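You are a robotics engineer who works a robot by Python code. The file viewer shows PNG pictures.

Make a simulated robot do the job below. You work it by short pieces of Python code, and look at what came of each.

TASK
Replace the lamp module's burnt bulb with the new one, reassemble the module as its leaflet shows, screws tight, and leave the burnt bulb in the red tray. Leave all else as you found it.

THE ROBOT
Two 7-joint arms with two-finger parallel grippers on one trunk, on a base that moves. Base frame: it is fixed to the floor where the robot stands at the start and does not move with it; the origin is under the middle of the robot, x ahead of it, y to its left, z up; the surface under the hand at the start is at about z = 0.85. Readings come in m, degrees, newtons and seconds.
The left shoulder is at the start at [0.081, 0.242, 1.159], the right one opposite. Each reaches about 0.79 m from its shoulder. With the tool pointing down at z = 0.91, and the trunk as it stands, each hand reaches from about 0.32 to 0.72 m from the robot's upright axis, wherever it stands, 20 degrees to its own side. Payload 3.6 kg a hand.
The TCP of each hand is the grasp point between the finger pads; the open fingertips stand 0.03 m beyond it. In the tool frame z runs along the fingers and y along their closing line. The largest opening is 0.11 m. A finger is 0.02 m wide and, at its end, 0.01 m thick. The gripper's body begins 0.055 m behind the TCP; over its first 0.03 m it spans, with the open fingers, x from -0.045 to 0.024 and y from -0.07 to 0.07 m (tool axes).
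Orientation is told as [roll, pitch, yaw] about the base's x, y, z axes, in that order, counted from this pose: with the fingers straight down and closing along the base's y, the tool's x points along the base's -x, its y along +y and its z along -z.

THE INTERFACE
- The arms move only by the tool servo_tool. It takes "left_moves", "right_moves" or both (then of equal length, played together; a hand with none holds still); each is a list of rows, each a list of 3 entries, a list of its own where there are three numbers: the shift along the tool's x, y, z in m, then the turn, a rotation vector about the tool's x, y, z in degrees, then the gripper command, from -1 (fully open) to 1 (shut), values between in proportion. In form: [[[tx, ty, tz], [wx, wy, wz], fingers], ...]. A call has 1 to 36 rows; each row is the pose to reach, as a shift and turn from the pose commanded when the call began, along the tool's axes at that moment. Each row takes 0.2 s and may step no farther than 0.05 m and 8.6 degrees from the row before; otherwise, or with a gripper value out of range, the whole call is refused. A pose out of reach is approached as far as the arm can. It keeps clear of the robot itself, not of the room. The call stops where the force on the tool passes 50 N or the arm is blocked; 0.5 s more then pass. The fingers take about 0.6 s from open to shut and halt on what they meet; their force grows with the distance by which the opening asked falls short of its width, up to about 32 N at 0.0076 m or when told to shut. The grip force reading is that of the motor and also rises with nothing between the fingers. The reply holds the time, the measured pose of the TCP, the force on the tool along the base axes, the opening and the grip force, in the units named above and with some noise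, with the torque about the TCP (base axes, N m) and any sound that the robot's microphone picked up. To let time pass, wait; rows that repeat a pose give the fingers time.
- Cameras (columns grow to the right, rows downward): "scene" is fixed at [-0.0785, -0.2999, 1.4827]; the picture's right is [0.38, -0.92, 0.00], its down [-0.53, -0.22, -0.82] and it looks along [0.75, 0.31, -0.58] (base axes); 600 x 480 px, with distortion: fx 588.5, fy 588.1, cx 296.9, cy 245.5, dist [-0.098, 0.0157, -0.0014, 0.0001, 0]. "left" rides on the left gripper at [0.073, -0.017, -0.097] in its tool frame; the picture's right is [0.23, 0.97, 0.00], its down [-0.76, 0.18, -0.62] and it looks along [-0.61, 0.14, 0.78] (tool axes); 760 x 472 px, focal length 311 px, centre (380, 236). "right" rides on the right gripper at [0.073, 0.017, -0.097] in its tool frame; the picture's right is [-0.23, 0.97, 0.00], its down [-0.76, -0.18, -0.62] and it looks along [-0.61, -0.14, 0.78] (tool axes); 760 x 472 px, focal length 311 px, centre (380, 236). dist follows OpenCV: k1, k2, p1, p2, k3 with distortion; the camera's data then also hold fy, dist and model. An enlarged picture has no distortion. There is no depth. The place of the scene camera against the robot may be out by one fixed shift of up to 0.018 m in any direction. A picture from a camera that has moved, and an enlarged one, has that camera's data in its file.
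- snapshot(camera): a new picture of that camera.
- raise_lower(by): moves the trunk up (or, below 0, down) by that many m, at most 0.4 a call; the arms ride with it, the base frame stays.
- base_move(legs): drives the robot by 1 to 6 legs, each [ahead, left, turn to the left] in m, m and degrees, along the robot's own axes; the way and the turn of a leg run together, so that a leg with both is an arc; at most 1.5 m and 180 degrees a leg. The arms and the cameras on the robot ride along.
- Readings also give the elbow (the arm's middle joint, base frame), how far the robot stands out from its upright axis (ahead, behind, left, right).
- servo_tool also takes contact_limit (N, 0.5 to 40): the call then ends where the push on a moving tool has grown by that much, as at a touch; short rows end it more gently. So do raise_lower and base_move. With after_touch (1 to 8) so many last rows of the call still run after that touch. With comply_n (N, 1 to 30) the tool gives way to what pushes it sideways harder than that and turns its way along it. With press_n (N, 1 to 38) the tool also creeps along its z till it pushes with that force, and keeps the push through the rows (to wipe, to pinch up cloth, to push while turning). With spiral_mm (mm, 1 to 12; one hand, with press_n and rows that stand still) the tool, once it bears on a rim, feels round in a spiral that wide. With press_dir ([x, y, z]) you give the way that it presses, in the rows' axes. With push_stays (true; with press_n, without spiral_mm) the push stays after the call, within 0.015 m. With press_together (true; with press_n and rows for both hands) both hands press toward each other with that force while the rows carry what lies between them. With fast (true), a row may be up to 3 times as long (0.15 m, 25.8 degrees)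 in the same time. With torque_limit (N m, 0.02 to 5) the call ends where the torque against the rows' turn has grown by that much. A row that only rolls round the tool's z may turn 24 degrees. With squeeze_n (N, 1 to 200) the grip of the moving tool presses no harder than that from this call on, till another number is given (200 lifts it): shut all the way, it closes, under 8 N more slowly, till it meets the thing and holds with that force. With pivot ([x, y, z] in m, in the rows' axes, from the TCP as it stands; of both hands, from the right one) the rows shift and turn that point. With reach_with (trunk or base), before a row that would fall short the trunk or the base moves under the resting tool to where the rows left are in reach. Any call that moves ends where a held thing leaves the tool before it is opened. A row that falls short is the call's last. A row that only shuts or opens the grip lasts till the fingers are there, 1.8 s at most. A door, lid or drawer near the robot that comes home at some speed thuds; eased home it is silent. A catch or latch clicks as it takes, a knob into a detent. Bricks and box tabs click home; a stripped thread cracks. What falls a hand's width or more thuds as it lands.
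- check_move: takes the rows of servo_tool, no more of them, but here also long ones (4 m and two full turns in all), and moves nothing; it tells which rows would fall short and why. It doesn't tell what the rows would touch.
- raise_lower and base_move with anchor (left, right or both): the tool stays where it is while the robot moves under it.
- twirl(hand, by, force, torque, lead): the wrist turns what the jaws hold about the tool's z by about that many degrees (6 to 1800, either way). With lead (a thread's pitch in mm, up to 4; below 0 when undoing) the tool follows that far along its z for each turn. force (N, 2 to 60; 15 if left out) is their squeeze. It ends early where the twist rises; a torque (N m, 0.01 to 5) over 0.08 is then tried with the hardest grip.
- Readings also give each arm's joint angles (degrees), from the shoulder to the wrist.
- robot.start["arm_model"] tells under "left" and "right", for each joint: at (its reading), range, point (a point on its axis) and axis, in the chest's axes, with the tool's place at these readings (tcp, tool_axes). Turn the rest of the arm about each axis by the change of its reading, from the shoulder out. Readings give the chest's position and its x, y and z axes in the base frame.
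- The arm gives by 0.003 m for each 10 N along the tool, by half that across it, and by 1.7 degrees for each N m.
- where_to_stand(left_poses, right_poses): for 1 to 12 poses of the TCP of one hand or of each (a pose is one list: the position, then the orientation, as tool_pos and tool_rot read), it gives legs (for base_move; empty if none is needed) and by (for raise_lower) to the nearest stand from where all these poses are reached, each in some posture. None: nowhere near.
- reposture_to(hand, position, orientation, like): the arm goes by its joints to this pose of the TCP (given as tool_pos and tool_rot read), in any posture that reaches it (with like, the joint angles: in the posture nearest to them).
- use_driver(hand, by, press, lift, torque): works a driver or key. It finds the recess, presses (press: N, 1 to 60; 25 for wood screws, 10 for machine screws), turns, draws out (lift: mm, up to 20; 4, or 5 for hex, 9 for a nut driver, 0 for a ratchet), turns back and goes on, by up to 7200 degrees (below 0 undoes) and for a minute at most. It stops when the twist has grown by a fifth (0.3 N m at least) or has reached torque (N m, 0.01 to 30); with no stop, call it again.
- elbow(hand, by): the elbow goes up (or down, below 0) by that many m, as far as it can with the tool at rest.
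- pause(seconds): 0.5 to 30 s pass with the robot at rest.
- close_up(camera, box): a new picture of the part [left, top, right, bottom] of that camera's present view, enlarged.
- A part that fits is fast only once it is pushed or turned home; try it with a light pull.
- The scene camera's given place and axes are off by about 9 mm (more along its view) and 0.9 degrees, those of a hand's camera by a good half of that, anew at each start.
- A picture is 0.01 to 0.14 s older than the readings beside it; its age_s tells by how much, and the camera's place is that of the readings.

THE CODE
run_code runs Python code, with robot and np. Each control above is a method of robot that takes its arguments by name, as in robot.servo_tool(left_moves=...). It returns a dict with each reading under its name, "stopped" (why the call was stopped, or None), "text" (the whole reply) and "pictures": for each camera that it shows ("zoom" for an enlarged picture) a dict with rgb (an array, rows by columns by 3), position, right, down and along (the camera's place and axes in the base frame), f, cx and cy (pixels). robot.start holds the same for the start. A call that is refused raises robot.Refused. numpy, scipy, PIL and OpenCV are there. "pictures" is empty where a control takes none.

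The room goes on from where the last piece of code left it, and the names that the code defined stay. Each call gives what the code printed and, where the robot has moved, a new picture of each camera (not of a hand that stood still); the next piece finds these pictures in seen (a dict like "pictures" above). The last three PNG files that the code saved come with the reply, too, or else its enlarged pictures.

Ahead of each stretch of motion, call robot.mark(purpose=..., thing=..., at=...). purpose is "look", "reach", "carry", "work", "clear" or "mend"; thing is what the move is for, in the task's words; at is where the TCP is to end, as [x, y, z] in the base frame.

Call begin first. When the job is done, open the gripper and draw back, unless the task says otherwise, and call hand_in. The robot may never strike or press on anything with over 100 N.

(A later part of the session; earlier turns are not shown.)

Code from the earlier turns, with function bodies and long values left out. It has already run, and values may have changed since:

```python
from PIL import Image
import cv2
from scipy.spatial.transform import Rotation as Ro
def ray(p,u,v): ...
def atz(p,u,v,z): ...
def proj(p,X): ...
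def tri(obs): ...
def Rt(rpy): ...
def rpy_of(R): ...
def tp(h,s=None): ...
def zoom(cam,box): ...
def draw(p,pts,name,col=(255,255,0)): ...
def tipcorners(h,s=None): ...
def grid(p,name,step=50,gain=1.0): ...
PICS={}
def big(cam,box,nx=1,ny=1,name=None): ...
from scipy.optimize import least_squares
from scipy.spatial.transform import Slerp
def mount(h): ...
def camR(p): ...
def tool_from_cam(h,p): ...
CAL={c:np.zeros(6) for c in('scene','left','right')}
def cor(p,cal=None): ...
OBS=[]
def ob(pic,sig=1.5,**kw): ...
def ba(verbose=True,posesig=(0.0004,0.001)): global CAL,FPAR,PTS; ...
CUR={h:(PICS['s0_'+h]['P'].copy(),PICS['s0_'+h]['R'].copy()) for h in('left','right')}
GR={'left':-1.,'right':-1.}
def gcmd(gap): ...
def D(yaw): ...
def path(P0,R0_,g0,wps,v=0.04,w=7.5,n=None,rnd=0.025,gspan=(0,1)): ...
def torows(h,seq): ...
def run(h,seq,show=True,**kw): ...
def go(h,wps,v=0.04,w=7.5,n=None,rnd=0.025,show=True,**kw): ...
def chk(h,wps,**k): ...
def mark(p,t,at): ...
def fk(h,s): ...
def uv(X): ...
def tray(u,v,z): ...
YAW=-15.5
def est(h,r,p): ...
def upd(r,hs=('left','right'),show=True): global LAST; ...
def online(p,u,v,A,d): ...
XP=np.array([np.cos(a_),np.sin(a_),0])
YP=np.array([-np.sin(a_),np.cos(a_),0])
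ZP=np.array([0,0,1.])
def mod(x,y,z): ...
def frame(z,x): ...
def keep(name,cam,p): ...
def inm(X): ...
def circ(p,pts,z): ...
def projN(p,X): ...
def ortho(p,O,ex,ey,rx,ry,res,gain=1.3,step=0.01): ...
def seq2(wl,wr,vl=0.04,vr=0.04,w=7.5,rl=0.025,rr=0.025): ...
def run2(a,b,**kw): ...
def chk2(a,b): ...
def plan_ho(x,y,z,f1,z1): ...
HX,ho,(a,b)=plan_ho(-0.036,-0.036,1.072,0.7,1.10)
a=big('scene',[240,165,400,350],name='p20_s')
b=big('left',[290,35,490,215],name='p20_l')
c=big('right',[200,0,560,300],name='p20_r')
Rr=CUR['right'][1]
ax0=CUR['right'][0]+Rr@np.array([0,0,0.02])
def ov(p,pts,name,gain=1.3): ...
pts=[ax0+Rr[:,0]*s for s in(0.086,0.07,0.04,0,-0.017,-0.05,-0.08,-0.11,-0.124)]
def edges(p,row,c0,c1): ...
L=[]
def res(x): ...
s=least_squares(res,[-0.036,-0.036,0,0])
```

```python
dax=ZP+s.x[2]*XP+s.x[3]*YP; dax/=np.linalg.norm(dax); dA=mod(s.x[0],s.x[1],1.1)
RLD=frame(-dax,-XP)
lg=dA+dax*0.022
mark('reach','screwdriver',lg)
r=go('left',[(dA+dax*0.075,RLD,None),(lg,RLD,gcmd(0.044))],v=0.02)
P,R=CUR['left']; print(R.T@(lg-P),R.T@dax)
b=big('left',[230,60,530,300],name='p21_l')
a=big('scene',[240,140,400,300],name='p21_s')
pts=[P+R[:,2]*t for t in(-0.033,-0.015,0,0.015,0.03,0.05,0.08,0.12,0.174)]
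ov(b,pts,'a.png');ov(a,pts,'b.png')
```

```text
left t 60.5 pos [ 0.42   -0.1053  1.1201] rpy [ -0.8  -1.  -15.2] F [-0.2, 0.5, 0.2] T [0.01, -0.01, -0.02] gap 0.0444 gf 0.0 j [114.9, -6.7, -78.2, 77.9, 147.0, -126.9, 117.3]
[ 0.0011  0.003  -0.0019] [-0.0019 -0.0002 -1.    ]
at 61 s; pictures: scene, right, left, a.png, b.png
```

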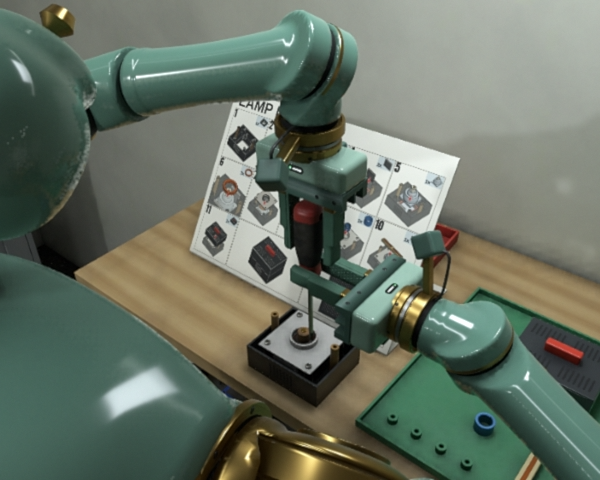

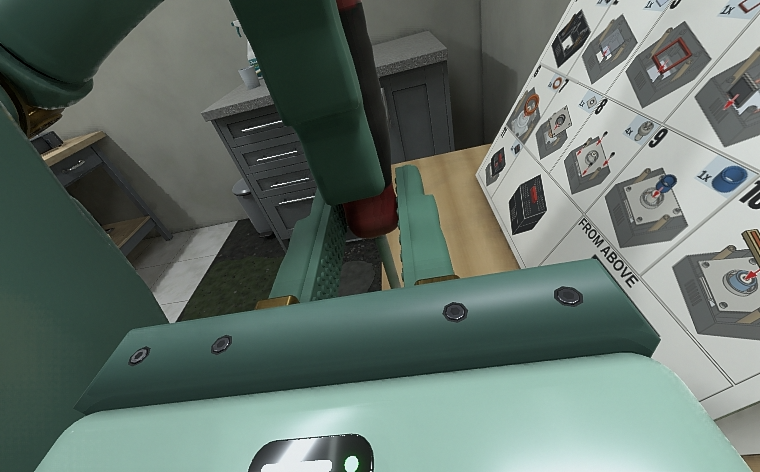

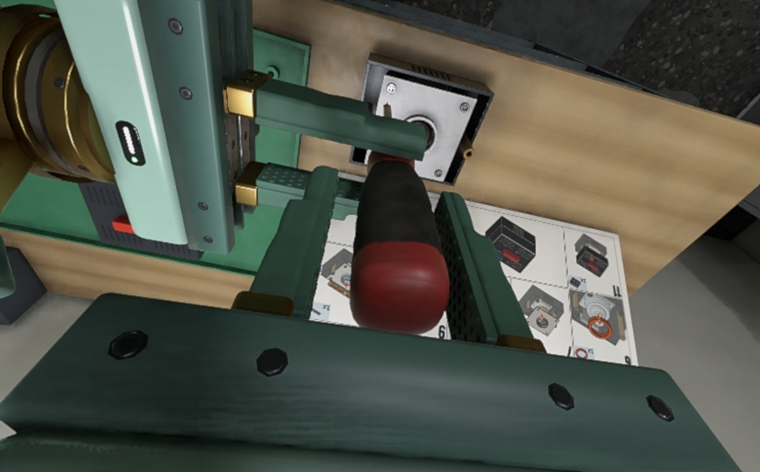

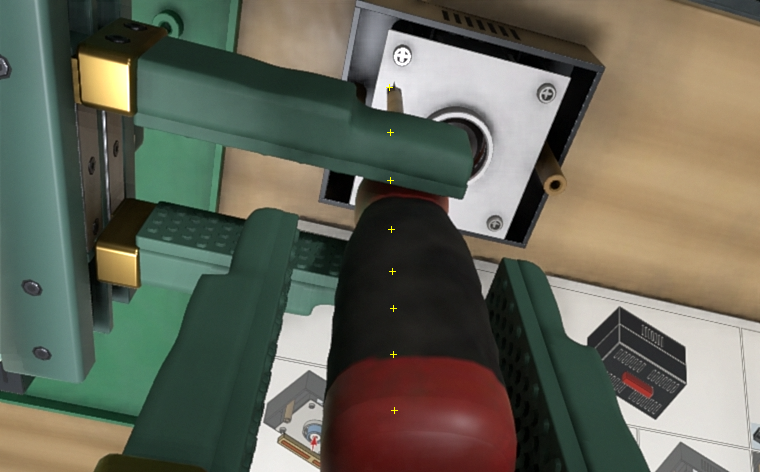

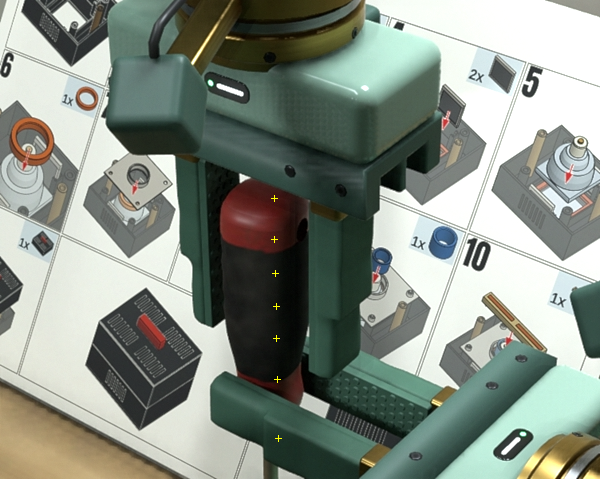

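```python
CMD={h:(CUR[h][0].copy(),CUR[h][1].copy()) for h in CUR}
TGT={}
def torows(h,seq):
    P0,Ra=CMD[h]
    return [[[float(a) for a in Ra.T@(P-P0)],[float(a) for a in Ro.from_matrix(Ra.T@R).as_rotvec(degrees=True)],float(np.clip(g,-1,1))] for P,R,g in seq]
def blend(A,B,k): return A[0]*(1-k)+B[0]*k,Slerp([0,1],Ro.from_matrix([A[1],B[1]]))(k).as_matrix()
def after(h,seq,r,kw):
    GR[h]=seq[-1][2]; T=(seq[-1][0],seq[-1][1])
    if r['stopped'] or any(k in kw for k in('press_n','comply_n','spiral_mm','after_touch')) : CMD[h]=(CUR[h][0].copy(),CUR[h][1].copy())
    else:
        print('   err mm',h,((CUR[h][0]-T[0])*1e3).round(1)); CMD[h]=blend(T,CUR[h],0.4)
def run(h,seq,show=True,**kw):
    r=robot.servo_tool(**{h+'_moves':torows(h,seq)},**kw); upd(r,(h,),show); after(h,seq,r,kw); return r
def run2(a,b,**kw):
    r=robot.servo_tool(left_moves=torows('left',a),right_moves=torows('right',b),**kw); upd(r); after('left',a,r,kw); after('right',b,r,kw); return r
def go(h,wps,v=0.04,w=7.5,n=None,rnd=0.025,show=True,**kw): return run(h,path(*CMD[h],GR[h],wps,v,w,n,rnd),show,**kw)
def chk(h,wps,**k): return robot.check_move(**{h+'_moves':torows(h,path(*CMD[h],GR[h],wps,**k))})['text']
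def seq2(wl,wr,vl=0.04,vr=0.04,w=7.5,rl=0.025,rr=0.025):
    n=max(len(path(*CMD['left'],GR['left'],wl,vl,w,None,rl)),len(path(*CMD['right'],GR['right'],wr,vr,w,None,rr)))
    return path(*CMD['left'],GR['left'],wl,vl,w,n,rl),path(*CMD['right'],GR['right'],wr,vr,w,n,rr)
def grip(h,g,show=True,**kw):
    r=robot.servo_tool(**{h+'_moves':[[[0,0,0],[0,0,0],float(g)]]},**kw); GR[h]=g; return upd(r,(h,),show)
def nudge(h,d,dR=None,g=None,n=2,**kw):
    P,R=CMD[h]; R2=R if dR is None else Ro.from_rotvec(dR).as_matrix()@R
    return run(h,path(P,R,GR[h],[(P+np.array(d),R2,g)],n=n),**kw)
r=nudge('left',lg-CUR['left'][0]-dax*0.002,g=gcmd(0.039))
P,R=CUR['left']; print(R.T@(lg-P),R.T@dax)
b=big('left',[230,60,530,300],name='p22_l')
c=big('right',[200,0,560,300],name='p22_r')
pts=[P+R[:,2]*t for t in(-0.033,-0.015,0,0.015,0.03,0.05,0.08,0.12,0.174)]
ov(b,pts,'a.png');ov(c,pts+[P+R@np.array([x,-0.0295,z]) for x in(-.01,.01) for z in(0.028,0.015)],'b.png',1.6)
```

```text
left t 61.3 pos [ 0.4192 -0.1018  1.1211] rpy [ -0.8  -1.  -15.2] F [0.7, -0.6, -0.4] T [-0.01, 0.01, -0.02] gap 0.0395 gf 0.0 j [114.9, -6.1, -78.2, 78.8, 147.1, -126.8, 117.5]
   err mm left [-0.5  0.3  1.2]
[-0.0005 -0.0002 -0.0008] [-0.0026 -0.0005 -1.    ]
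at 61 s; pictures: scene, left, a.png, b.png
```

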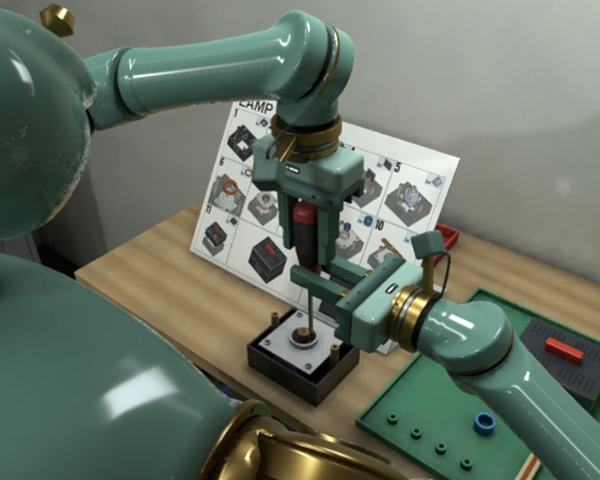

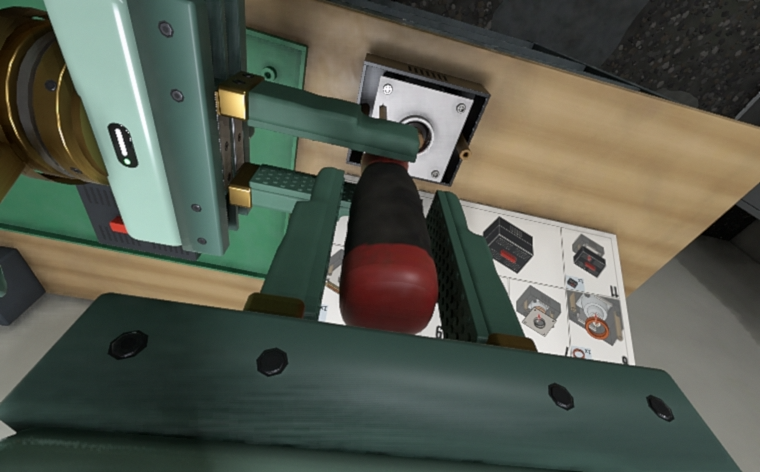

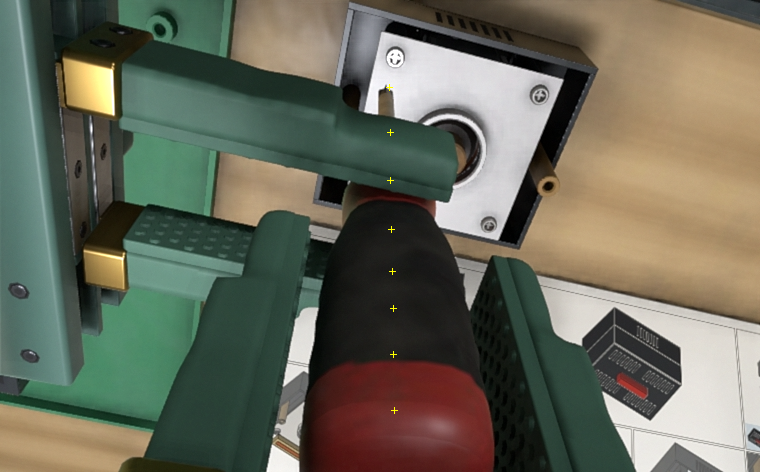

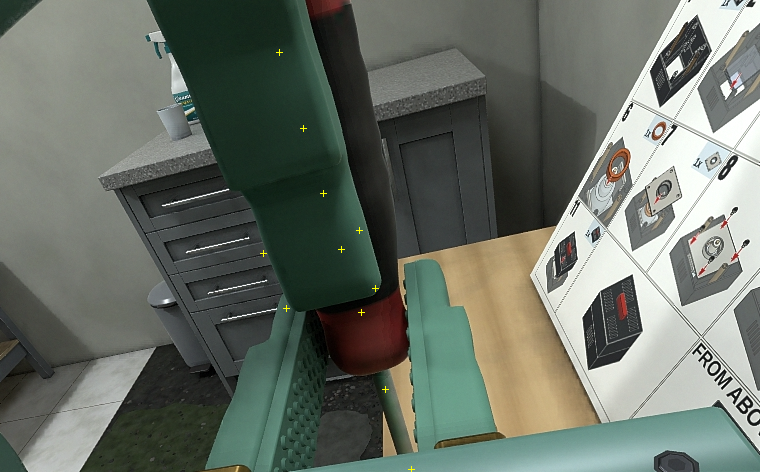

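```python
mark('work','screwdriver',CUR['left'][0])
r=grip('left',1.0,squeeze_n=200); print(r['right_ft_force'],r['right_torque'])
HO_L=(CUR['left'][0].copy(),CUR['left'][1].copy()); HO_R=(CUR['right'][0].copy(),CUR['right'][1].copy())
big('right',[200,0,560,300],name='p23_r'); big('scene',[275,290,350,350],name='p23_s_tip')
th=np.radians(32); RHR=frame(YP*np.cos(th)-ZP*np.sin(th),ZP)
gr_=mod(0,-0.0315,0.866)-0.03*RHR[:,2]
prer=gr_-0.044*YP+[0,0,0.012]
print(inm(gr_),inm(prer))
Pr,Rr=CMD['right']
wr=[(Pr-0.06*YP+[0,0,-0.005],None,gcmd(0.07)),(prer-0.015*YP+[0,0,0.06],RHR,-1),(prer,RHR,-1)]
GR['right']=gcmd(0.045)
c=chk('right',wr+[(gr_,None,None)]); print(c)
GR['right']=1.0
if c.startswith('every') and 0.026<r['left_finger_gap']<0.036:
    mark('clear','screwdriver',Pr-0.06*YP)
    grip('right',gcmd(0.045),show=False)
    mark('reach','base of the lamp module',prer)
    r=go('right',wr,v=0.035,rnd=0.025)
    a=big('right',[180,0,580,250],name='p24_r'); grid(a,'a.png',gain=1.3)
    b=big('left',[320,40,500,180],name='p24_l'); grid(b,'b.png',gain=1.0)
```

```text
left t 61.9 pos [ 0.4199 -0.1025  1.1205] rpy [ -0.8  -0.9 -15.2] F [-0.2, 0.8, 0.0] T [-0.03, 0.02, -0.02] gap 0.029 gf 31.9 j [114.9, -6.2, -78.2, 78.5, 147.2, -126.9, 117.3]
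[-0.4, 0.4, 0.0] [0.0, 0.04, -0.02]
[-0.     -0.0569  0.8819] [-0.     -0.1009  0.8939]
every row is in reach
right t 64.9 pos [ 0.4383 -0.1722  0.8942] rpy [  -0.4   58.2 -105.8] F [0.9, 0.3, -0.5] T [0.0, -0.02, -0.04] gap 0.1098 gf 0.0 j [41.9, 65.0, -53.1, 117.2, -86.2, 43.6, -63.1]
   err mm right [0.3 1.8 0.3]
at 65 s; pictures: scene, right, left, a.png, b.png
```

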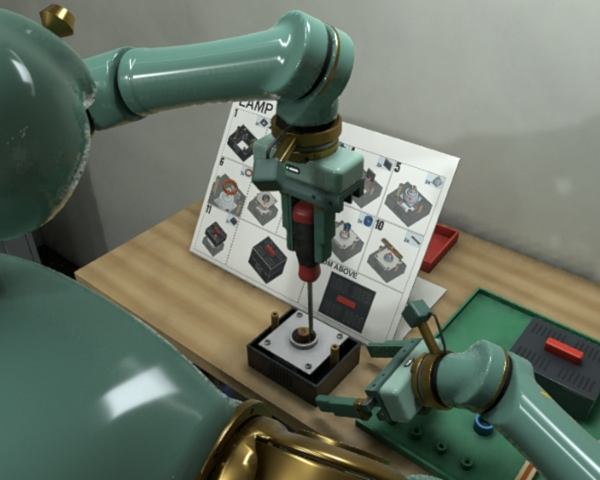

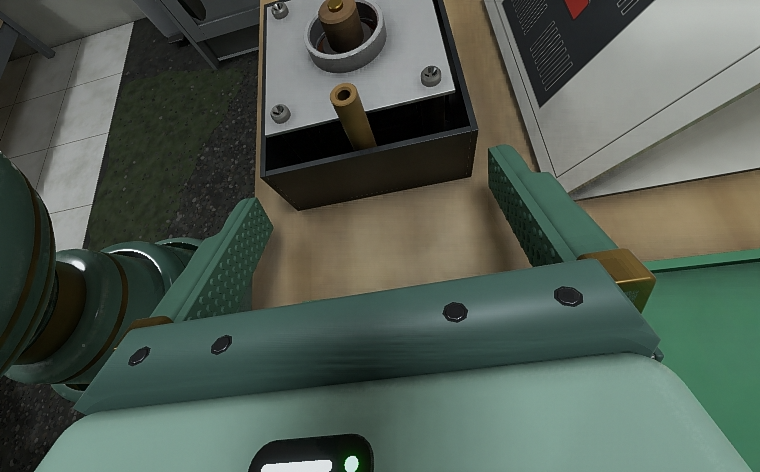

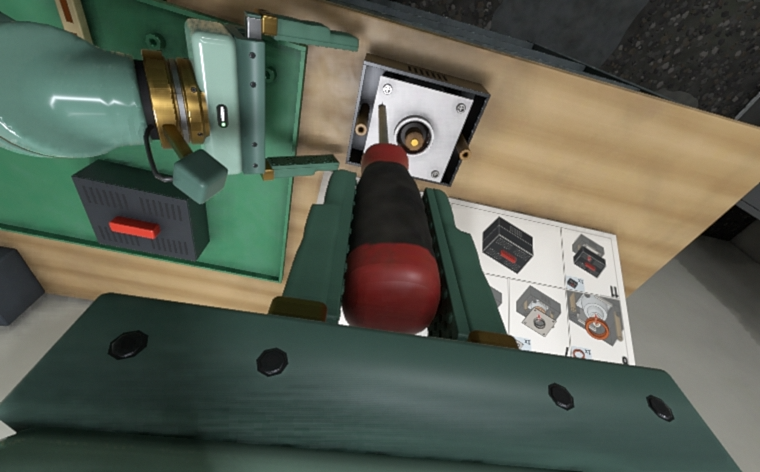

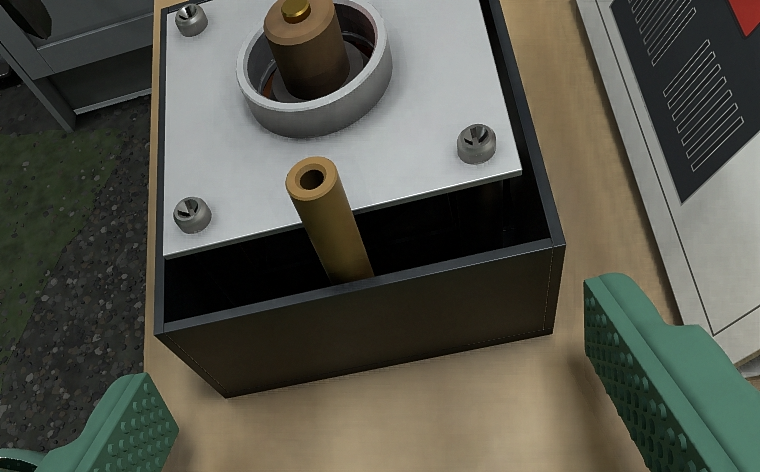

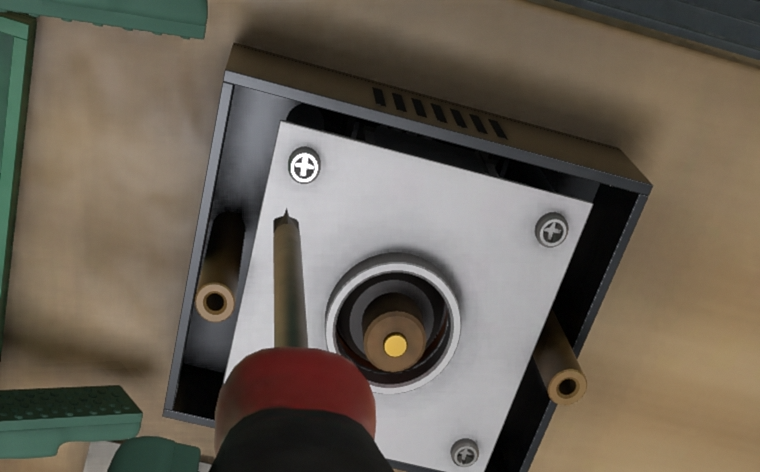

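```python
ob('p24_r',s_FR=(190,210),s_BR=(477,137),s_FL=(190,14),post_R=(312,179),pl_FR=(164,256),pl_BR=(521,171),n_sFR=(155,335),n_sBR=(566,244))
ob('p24_l',s_FR=(304,166),s_FL=(551,232),s_BL=(464,454),post_L=(567,387),post_R=(214,302),bulbtop=(395,345),pl_FR=(281,122),pl_FL=(592,204),n_sFR=(225,70),n_sFL=(652,186),n_sBR=(163,417))
ba(False,posesig=(0.0007,0.0015)); print(CAL)
for k in('bulbtop','post_L','post_R','s_FL','s_FR','s_BL','s_BR'): print(k,inm(PTS[k]))
q=cor(PICS['p24_r']); P,R=CUR['right']
cs=[atz(q,155,335,0.892),atz(q,566,244,0.892),atz(q,226,398,0.8505),atz(q,553,333,0.8505)]
ys=[(R.T@(c-P))[1] for c in cs]; print(np.round(ys,4),[inm(c) for c in cs])
xo=(P+R[:,1]*np.mean(ys)-mod(0,0,0))@XP; print('xo',xo)
TIP=np.array([0,0,0.1725])
RL0=D(YAW)
lt=PTS['s_FR']+[0,0,0.016]-RL0@TIP
a,b=seq2([(lt,RL0,None)],[(gr_+xo*XP-0.03*YP+[0,0,0.007],RHR,None),(gr_+xo*XP,RHR,None)],vl=0.012,vr=0.012,rr=0.008)
mark('reach','base of the lamp module',gr_+xo*XP)
r=run2(a,b,contact_limit=6)
if not r['stopped']:
    mark('work','base of the lamp module',gr_+xo*XP)
    r=grip('right',1.0,squeeze_n=200)
    a=big('right',[190,0,520,205],name='p25_r'); grid(a,'a.png',gain=1.2)
    b=big('left',[330,50,470,160],name='p25_l'); grid(b,'b.png',gain=1.0)
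    c=big('scene',[262,315,362,395],name='p25_s'); grid(c,'c.png',gain=1.2)
```

```text
{'scene': array([ 0.0013, -0.0041, -0.0031, -0.0121, -0.0096,  0.0038]), 'left': array([-0.0021, -0.003 ,  0.007 ,  0.0012, -0.0043, -0.0018]), 'right': array([ 0.0044,  0.0012, -0.0048, -0.0019, -0.0003, -0.0019])}
bulbtop [ 0.0003 -0.0002  0.9192]
post_L [0.0002 0.052  0.9195]
post_R [ 0.0001 -0.0525  0.9194]
s_FL [-0.0356  0.0357  0.9032]
s_FR [-0.0356 -0.036   0.903 ]
s_BL [0.0361 0.0356 0.9033]
s_BR [ 0.0364 -0.0358  0.9033]
[-0.0502  0.0522 -0.0502  0.0527] [array([-0.0505, -0.0622,  0.892 ]), array([ 0.052 , -0.0619,  0.892 ]), array([-0.0506, -0.0618,  0.8505]), array([ 0.0523, -0.0618,  0.8505])]
xo 0.0009108230600386975
left t 67.2 pos [ 0.4221 -0.1015  1.0905] rpy [  0.4   0.1 -15.6] F [0.3, 0.4, 0.1] T [-0.02, 0.0, -0.03] gap 0.029 gf 32.1 j [110.1, -6.4, -79.3, 79.7, 143.5, -126.8, 117.3]
right t 67.2 pos [ 0.4511 -0.1299  0.8832] rpy [   0.1   57.8 -105.4] F [0.1, -0.6, -0.2] T [-0.01, 0.02, 0.02] gap 0.1098 gf 0.1 j [45.5, 56.8, -57.4, 114.5, -96.8, 43.2, -54.3]
   err mm left [ 0.9  0.4 -1. ]
   err mm right [0.4 2.  1.3]
right t 67.8 pos [ 0.4506 -0.1295  0.8835] rpy [  -0.    57.9 -105.4] F [-0.5, -0.9, 1.0] T [0.33, -0.05, 0.0] gap 0.1038 gf 32.1 j [45.5, 56.7, -57.4, 114.5, -96.7, 43.3, -54.4]
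at 68 s; pictures: scene, right, left, a.png, b.png, c.png
```

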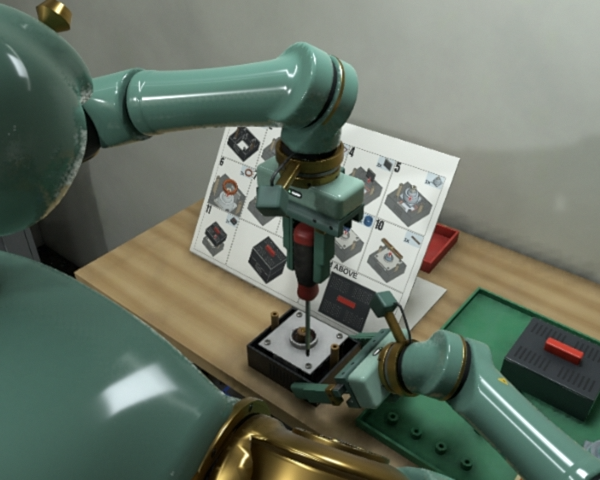

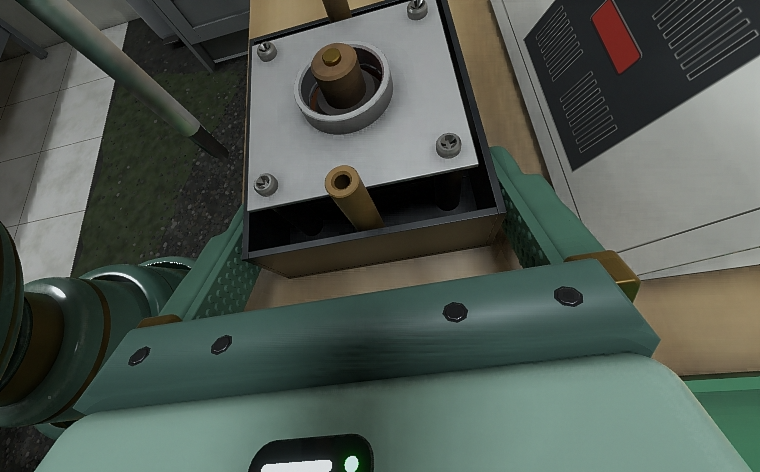

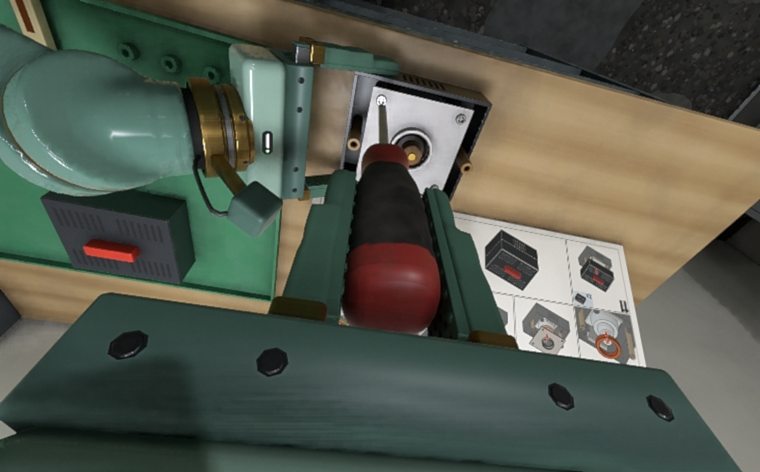

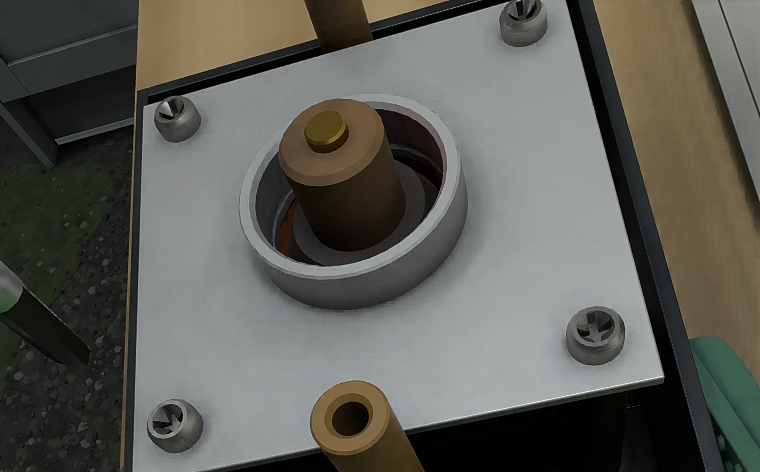

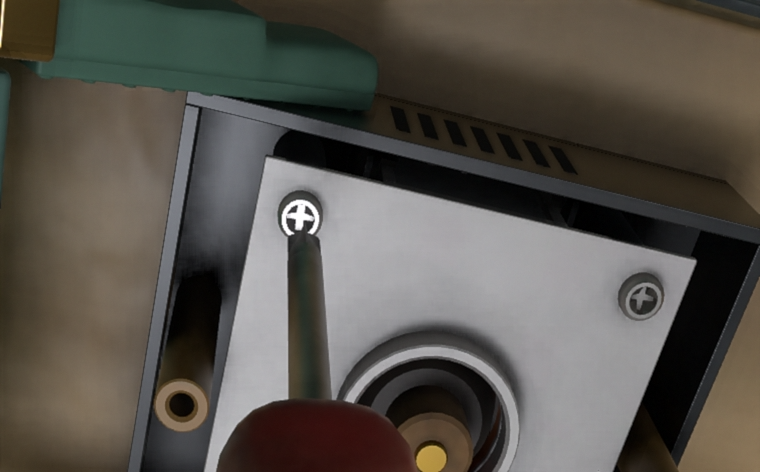

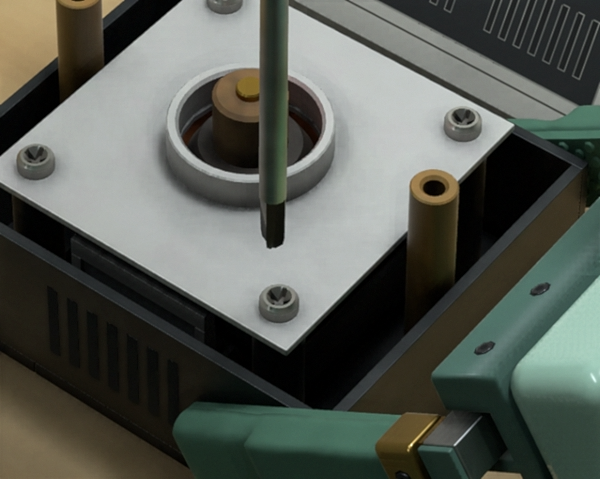

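```python
a=big('right',[170,115,296,205],name='p25_r2'); grid(a,'a.png',gain=2.2)
b=big('left',[320,65,446,143],name='p25_l2'); grid(b,'b.png',gain=1.3)
r_,l_,s_=cor(PICS['p25_r']),cor(PICS['p25_l']),cor(PICS['p25_s'])
sx,e=tri([(r_,169,417),(l_,300,217),(s_,279,297)]); print(inm(sx),e)
tx,e=tri([(r_,82,366),(s_,274,246)]); print(inm(tx),e, proj(l_,tx))
P,R=CUR['left']; print('tip in tool',R.T@(tx-P))
```

```text
[-0.0349 -0.0358  0.9035] [0.0004398160820318187, 0.0009001153287242722, 0.0008207251403837655]
[-0.0382 -0.0364  0.9219] [2.5625833540997753e-05, 2.5625833540996445e-05] [303.7079 221.5921]
tip in tool [ 0.0028 -0.0023  0.1689]
at 68 s; pictures: a.png, b.png
```

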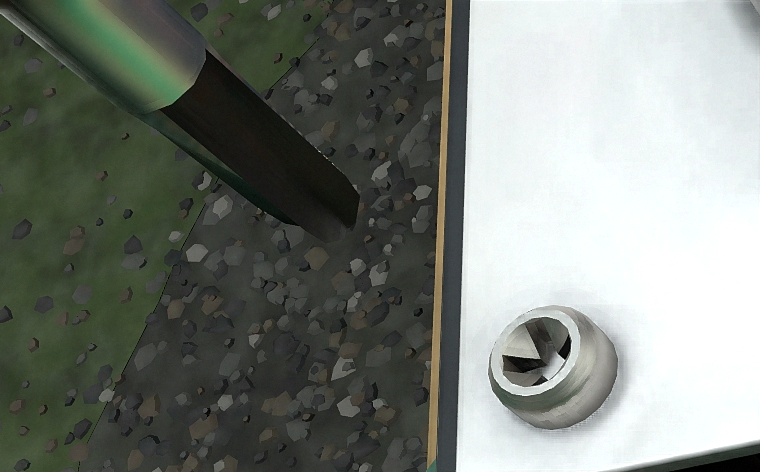

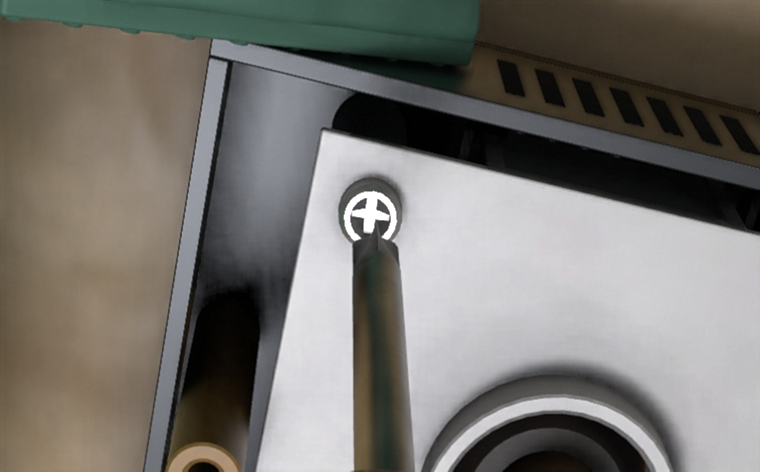

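```python
def reltri(items,X):
    # items: (pic, pixel of known point X, pixel of the wanted point)
    obs=[]
    for n,a,b in items:
        q=cor(PICS[n]); o,d=ray(q,*a); t=(X-o)@d; q=dict(q); q['position']=X-t*d; obs.append((q,*b))
    return tri(obs)
S=PTS['s_FR']
for it in ([0,1,2],[0,1],[0,2],[1,2]):
    items=[('p25_r2',(532,347),(345,222)),('p25_l2',(370,215),(376,237)),('p25_s',(279,297),(274,244))]
    tx,e=reltri([items[i] for i in it],S); print(it,(inm(tx)-inm(S))*1e3,np.round(e,4),R.T@(tx-P))
ob('p25_r',s_FR=(169,417),s_BR=(595,325),s_FL=(174,108),post_R=(350,416),bulbtop=(325,128),pl_BR=(663,378))
q=cor(PICS['p25_r']); print([inm(atz(q,u,v,0.9032)) for u,v in[(169,417),(595,325),(174,108)]])
q=cor(PICS['p25_s']); print([inm(atz(q,u,v,0.9032)) for u,v in[(279,297),(463,118),(36,155)]])
q=cor(PICS['p25_l']); print([inm(atz(q,u,v,0.9032)) for u,v in[(300,217),(641,298)]])
OBS[:]=[o for o in OBS if o[0]!='p25_r']
```

```text
[0, 1, 2] [-2.0995 -0.0398 18.336 ] [0.0004 0.0003 0.0003] [ 0.0023 -0.0019  0.1694]
[0, 1] [-2.2694  0.0539 17.9234] [0.0002 0.0002] [ 0.0025 -0.0018  0.1699]
[0, 2] [-1.9994 -0.267  18.4984] [0.0003 0.0003] [ 0.0022 -0.0022  0.1693]
[1, 2] [-2.2083  0.0218 18.7615] [0.0002 0.0002] [ 0.0024 -0.0019  0.169 ]
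[array([-0.0355, -0.0352,  0.9032]), array([ 0.0358, -0.0351,  0.9032]), array([-0.0352,  0.0361,  0.9032])]
[array([-0.0357, -0.036 ,  0.9032]), array([ 0.036 , -0.036 ,  0.9032]), array([-0.0356,  0.036 ,  0.9032])]
[array([-0.034 , -0.036 ,  0.9032]), array([-0.0341,  0.0355,  0.9032])]
at 68 s; pictures: none, as the robot has not moved
```

```python
TIP=np.array([0.0023,-0.0019,0.1694])
tx=PTS['s_FR']+np.array([-2.1,0,0])[0]*1e-3*XP+[0,0,0.0183]
d=PTS['s_FR']+[0,0,0.006]-tx
mark('reach','screw front right',CUR['left'][0]+d)
r=nudge('left',d,n=3)
def look3(tag,X,w=0.016):
    out=[]
    for cam in('right','left','scene'):
        p=keep('tmp',cam,robot.snapshot(camera=cam)['pictures'][cam]); u,v=proj(cor(p),np.array(X)+[0,0,0.003])
        W,H=(760,472) if cam!='scene' else (600,480)
        hw=W/12; hh=H/12
        if not(0<=u<W and 0<=v<H): out.append(np.zeros((400,400,3),np.uint8)); continue
        u=np.clip(u,hw,W-hw); v=np.clip(v,hh,H-hh)
        z=big(cam,[u-hw,v-hh,u+hw,v+hh],name=tag+'_'+cam[0])
        c=proj(cor(z),np.array(X)+[0,0,0.003]); sc_={'right':1.0,'left':2.0,'scene':2.0}[cam]
        # crop about X, 400 px square; the crop has its own camera data
        M=np.array([[sc_,0,200-sc_*c[0]],[0,sc_,200-sc_*c[1]]])
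        q=dict(z); q['rgb']=cv2.warpAffine(np.ascontiguousarray(z['rgb']),M,(400,400),flags=cv2.INTER_CUBIC); q['f']=z['f']*sc_; q['cx']=z['cx']*sc_+M[0,2]; q['cy']=z['cy']*sc_+M[1,2]; q.pop('fy',None)
        PICS[tag+'_'+cam[0]]=q
        g=q['rgb'].astype(float); g=255*(g/255)**0.7
        out.append(g.astype(np.uint8))
    Image.fromarray(np.hstack(out)).save(tag+'.png')
look3('d1',PTS['s_FR'])
```

```text
left t 68.8 pos [ 0.422  -0.1002  1.0782] rpy [  0.4   0.  -15.7] F [-0.4, 0.5, -0.2] T [-0.02, 0.01, -0.02] gap 0.029 gf 31.3 j [108.5, -6.1, -79.7, 80.6, 141.5, -125.8, 116.8]
   err mm left [-1.5  2.1 -0.5]
at 69 s; pictures: scene, left, d1.png
```

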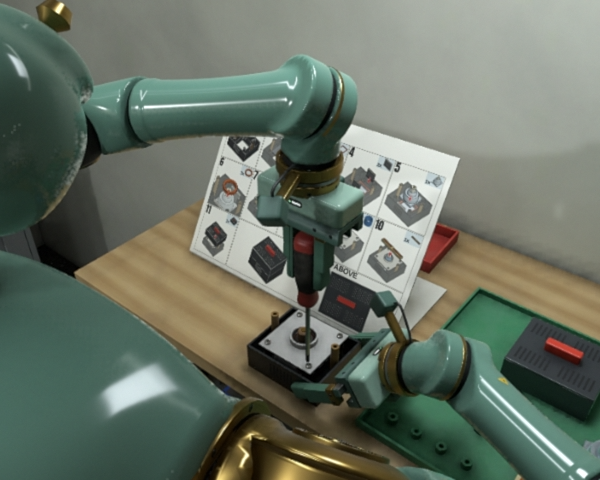

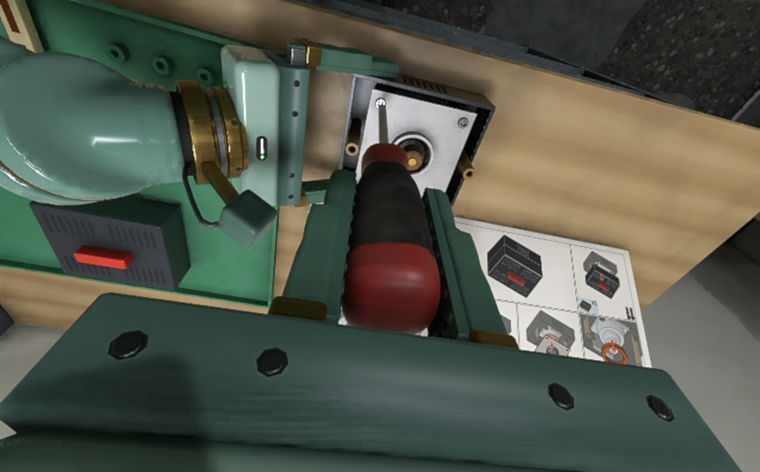

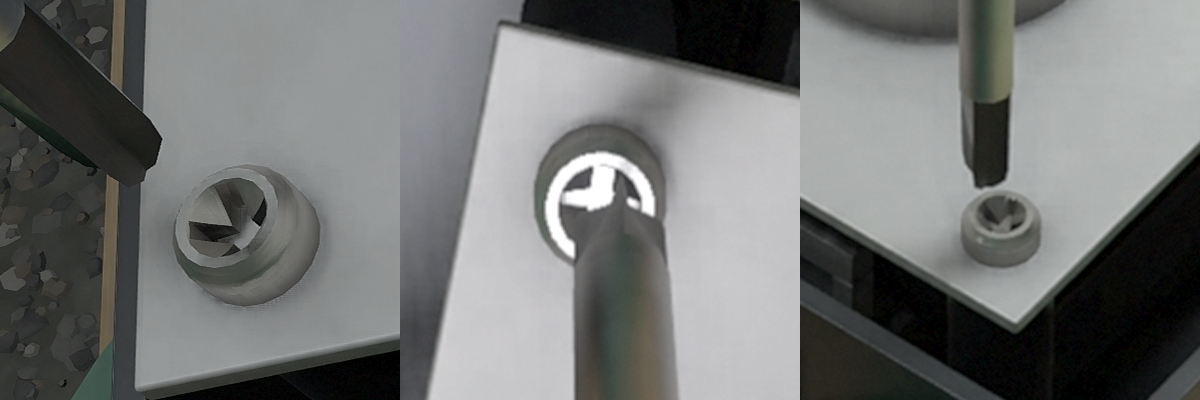

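```python
def tipoff(tag,S,r=None,l=None,s=None):
    items=[(tag+'_'+k,(v[0]-o,v[1]),(v[2]-o,v[3])) for k,v,o in(('r',r,0),('l',l,400),('s',s,800)) if v is not None]
    tx,e=reltri(items,S); print('tip-screw mm (x,y,z)',((inm(tx)-inm(S))*1e3).round(2),'res',(np.array(e)*1e3).round(2)); return tx-S
off=tipoff('d1',PTS['s_FR'],r=(225,218,146,166),l=(600,206,618,222),s=(1001,212,988,180))
```

```text
tip-screw mm (x,y,z) [-1.39  0.75  6.24] res [0.26 0.46 0.26]
at 69 s; pictures: none, as the robot has not moved
```

```python
r=nudge('left',-0.9*np.array([off[0],off[1],0]),n=1)
look3('d2',PTS['s_FR'])
```

```text
left t 69.5 pos [ 0.4233 -0.1023  1.078 ] rpy [  0.4   0.1 -15.6] F [-0.7, -0.8, 0.0] T [-0.01, 0.02, 0.02] gap 0.029 gf 32.1 j [108.4, -6.5, -79.8, 79.9, 141.3, -125.9, 116.5]
   err mm left [-0.7  0.2 -0.6]
at 69 s; pictures: scene, d2.png
```

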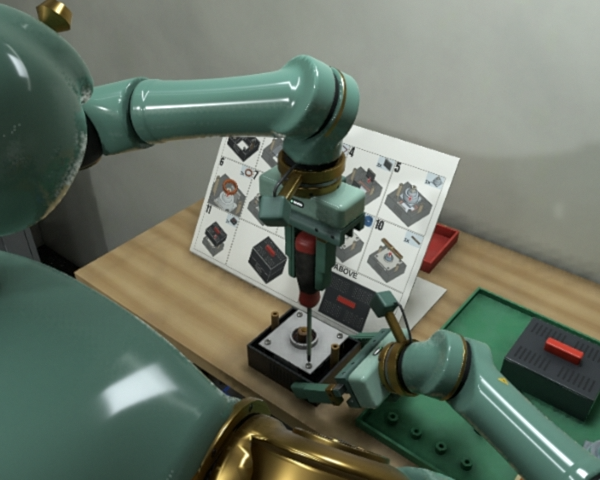

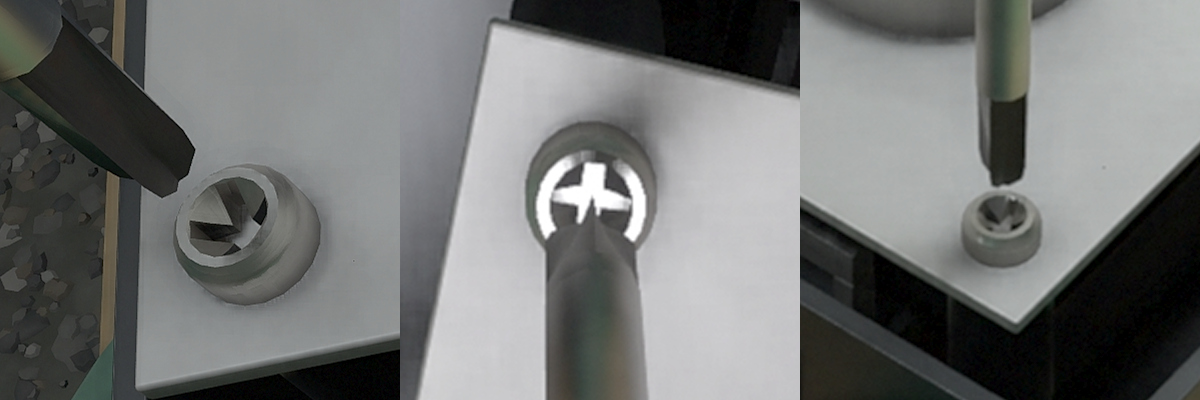

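```python
off=tipoff('d2',PTS['s_FR'],r=(225,218,178,176),l=(591,204,591,224),s=(1001,212,1003,178))
P,R=CUR['left']; print('tip in tool',R.T@(PTS['s_FR']+off-P))
def drive(by,**kw):
    r=robot.use_driver(hand='left',by=by,**kw); upd(r); CMD['left']=(CUR['left'][0].copy(),CUR['left'][1].copy()); return r
mark('work','screw front right',CUR['left'][0])
r=drive(-1080,press=10)
look3('d3',PTS['s_FR'])
```

```text
tip-screw mm (x,y,z) [-0.01 -0.09  5.49] res [0.11 0.2  0.15]
tip in tool [ 0.0019 -0.0015  0.1695]
Traceback (most recent call last):
  File "code56", line 7, in <module>
    r=drive(-1080,press=10)
  File "code56", line 5, in drive
    r=robot.use_driver(hand='left',by=by,**kw); upd(r); CMD['left']=(CUR['left'][0].copy(),CUR['left'][1].copy()); return r
Refused: null is not a number from 0 to 20
at 69 s; pictures: none, as the robot has not moved
```

```python
try:
    r=drive(-1080,press=10,lift=4)
except robot.Refused as e:
    print('refused',e)
    r=drive(-1080,press=10,lift=4,torque=2.0)
look3('d3',PTS['s_FR'])
```

```text
left t 132.4 pos [ 0.4217 -0.1026  1.0767] rpy [ 0.7 -0.8 39.4] F [0.2, -0.5, -1.3] T [0.0, 0.03, -0.01] gap 0.0289 gf 31.6 j [141.8, -12.5, -118.8, 79.9, 164.5, -82.5, 134.0]
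right t 132.4 pos [ 0.4509 -0.1297  0.8835] rpy [  -0.    57.7 -105.4] F [-0.4, 2.1, 2.0] T [-0.14, -0.03, 0.07] gap 0.1038 gf 31.4 j [45.7, 56.8, -57.5, 114.6, -96.8, 43.4, -54.2]
  >> ['turned: -603.0']
at 132 s; pictures: scene, left, d3.png
```

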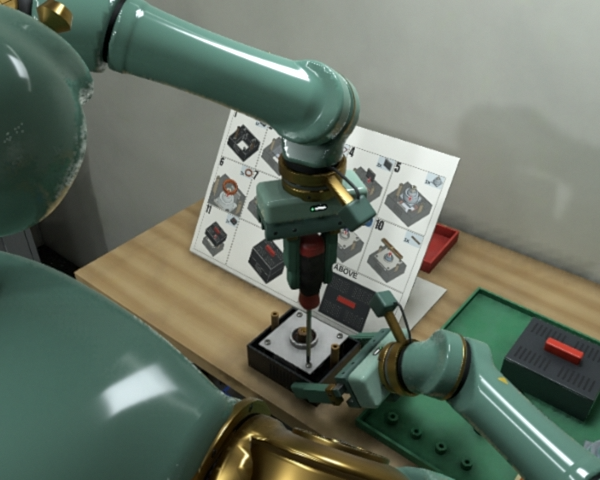

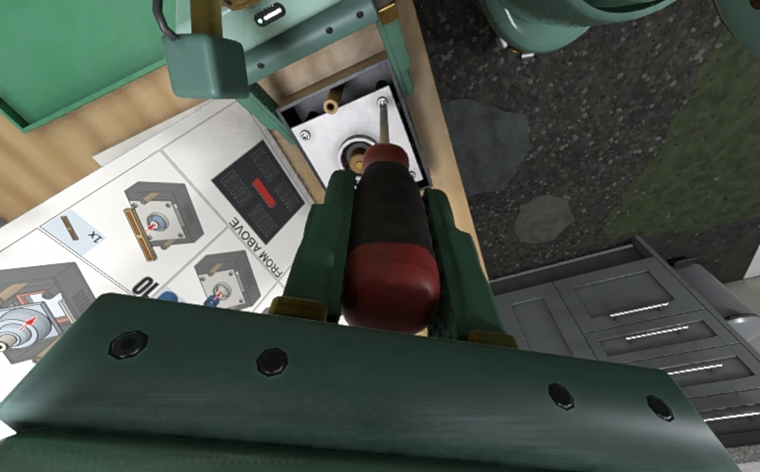

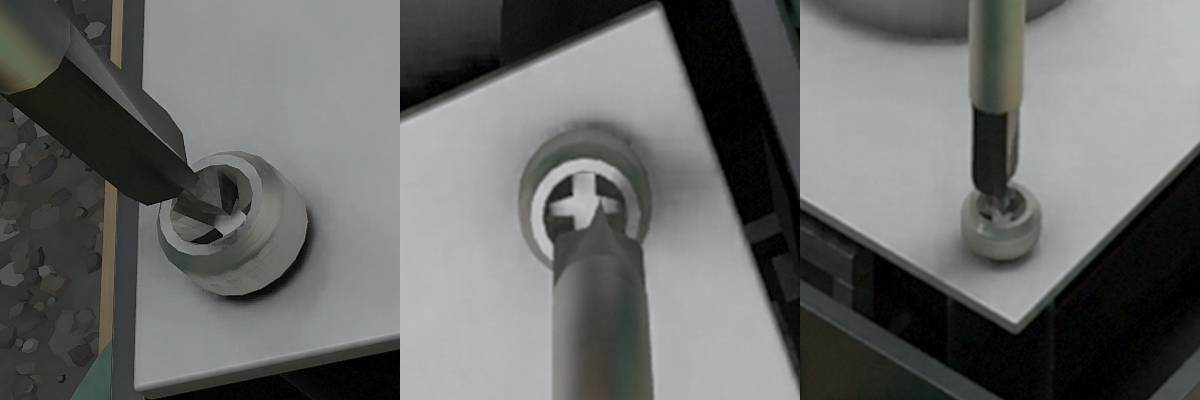

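```python
q=cor(PICS['d3_r']); o,d_=ray(cor(PICS['d2_r']),225,218); S=PTS['s_FR']; q=dict(q); q['position']=S-((S-o)@d_)*d_
print('rise',(online(q,210,208,S,ZP)-S)*1e3)
off=tipoff('d3',PTS['s_FR'],r=(225,218,178,190),l=(586,207,598,228),s=(1001,212,996,190))
P,R=CUR['left']; print('tip in tool',R.T@(PTS['s_FR']+off-P))
TIP=np.array([0.0019,-0.0015,0.1695])
def toscrew(name,yaw,h=0.006,lift=0.018,S=None):
    S=PTS[name] if S is None else S
    P,R=CMD['left']; t0=P+R@TIP; R1=D(yaw); t1=S+[0,0,h]
    s_=Slerp([0,1],Ro.from_matrix([R,R1])); Ra,Rb=s_(0.08).as_matrix(),s_(0.92).as_matrix()
    zt=max(t0[2],0.909+lift)
    return [(np.array([t0[0],t0[1],zt])-Ra@TIP,Ra,None),(np.array([t1[0],t1[1],0.909+lift])-Rb@TIP,Rb,None),(t1-R1@TIP,R1,None)]
w=toscrew('s_BR',-105.5); c=chk('left',w,v=0.02,w=8); print(c)
if c.startswith('every'):
    mark('reach','screw back right',w[-1][0])
    r=go('left',w,v=0.02,w=8,rnd=0.012)
    look3('d4',PTS['s_BR'])
```

```text
rise [0.     0.     0.9313]
tip-screw mm (x,y,z) [-0.74  0.2   4.08] res [0.21 0.23 0.04]
tip in tool [ 0.0026 -0.0003  0.1696]
every row is in reach
left t 136.9 pos [ 0.4921 -0.1236  1.0797] rpy [  -0.2   -0.  -105.6] F [0.3, -0.5, -0.7] T [0.02, 0.02, -0.02] gap 0.0289 gf 31.6 j [105.1, -16.0, -73.0, 54.2, 134.8, -133.9, 14.4]
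   err mm left [ 0.6 -0.4  0.9]
at 137 s; pictures: scene, left, d4.png
```

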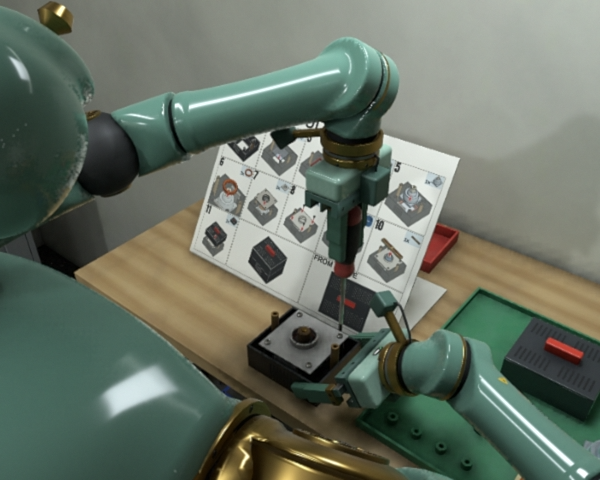

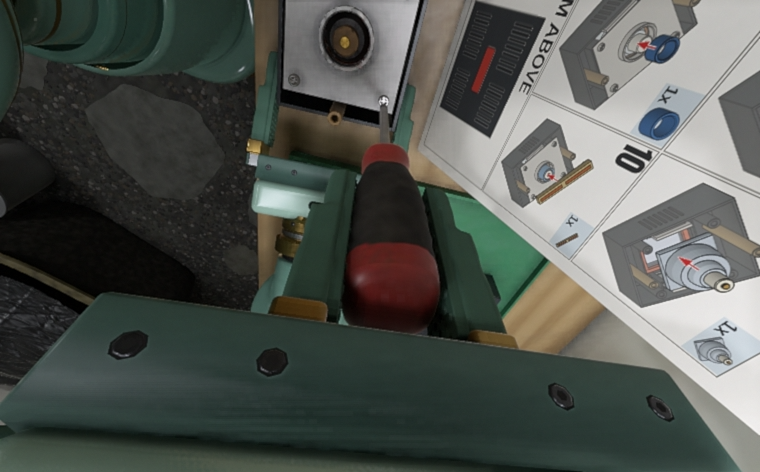

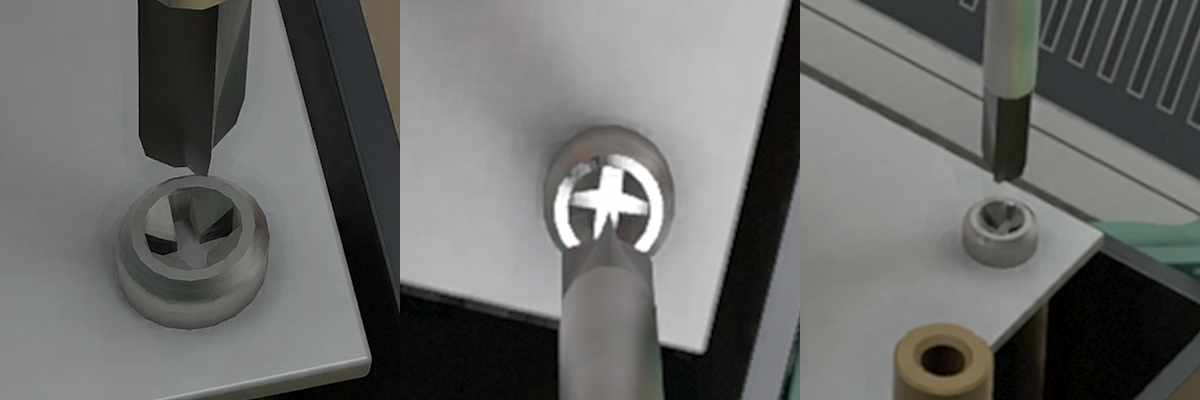

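```python
off=tipoff('d4',PTS['s_BR'],r=(191,224,191,150),l=(607,207,607,245),s=(1001,215,1003,175))
P,R=CUR['left']; print('tip in tool',R.T@(PTS['s_BR']+off-P))
if np.linalg.norm(off[:2])<0.0015:
    mark('work','screw back right',CUR['left'][0])
    r=drive(-270,press=10,lift=4)
    look3('d5',PTS['s_BR'])
```

```text
tip-screw mm (x,y,z) [-0.12 -0.28  7.09] res [0.17 0.3  0.27]
tip in tool [ 0.002  -0.0016  0.1693]
left t 187.1 pos [ 0.4913 -0.1216  1.0722] rpy [   0.2   -0.7 -174.3] F [0.2, -0.4, -0.6] T [-0.01, -0.01, 0.01] gap 0.0289 gf 32.0 j [108.2, -14.3, -80.1, 55.5, 137.5, -125.9, -59.1]
right t 187.1 pos [ 0.4507 -0.1297  0.8836] rpy [  -0.1   57.7 -105.5] F [1.7, 0.5, 1.5] T [0.25, -0.08, 0.0] gap 0.1038 gf 31.8 j [46.0, 57.0, -57.7, 114.9, -96.9, 43.3, -53.7]
  >> ['turned: -268.0']
at 187 s; pictures: scene, left, d5.png
```

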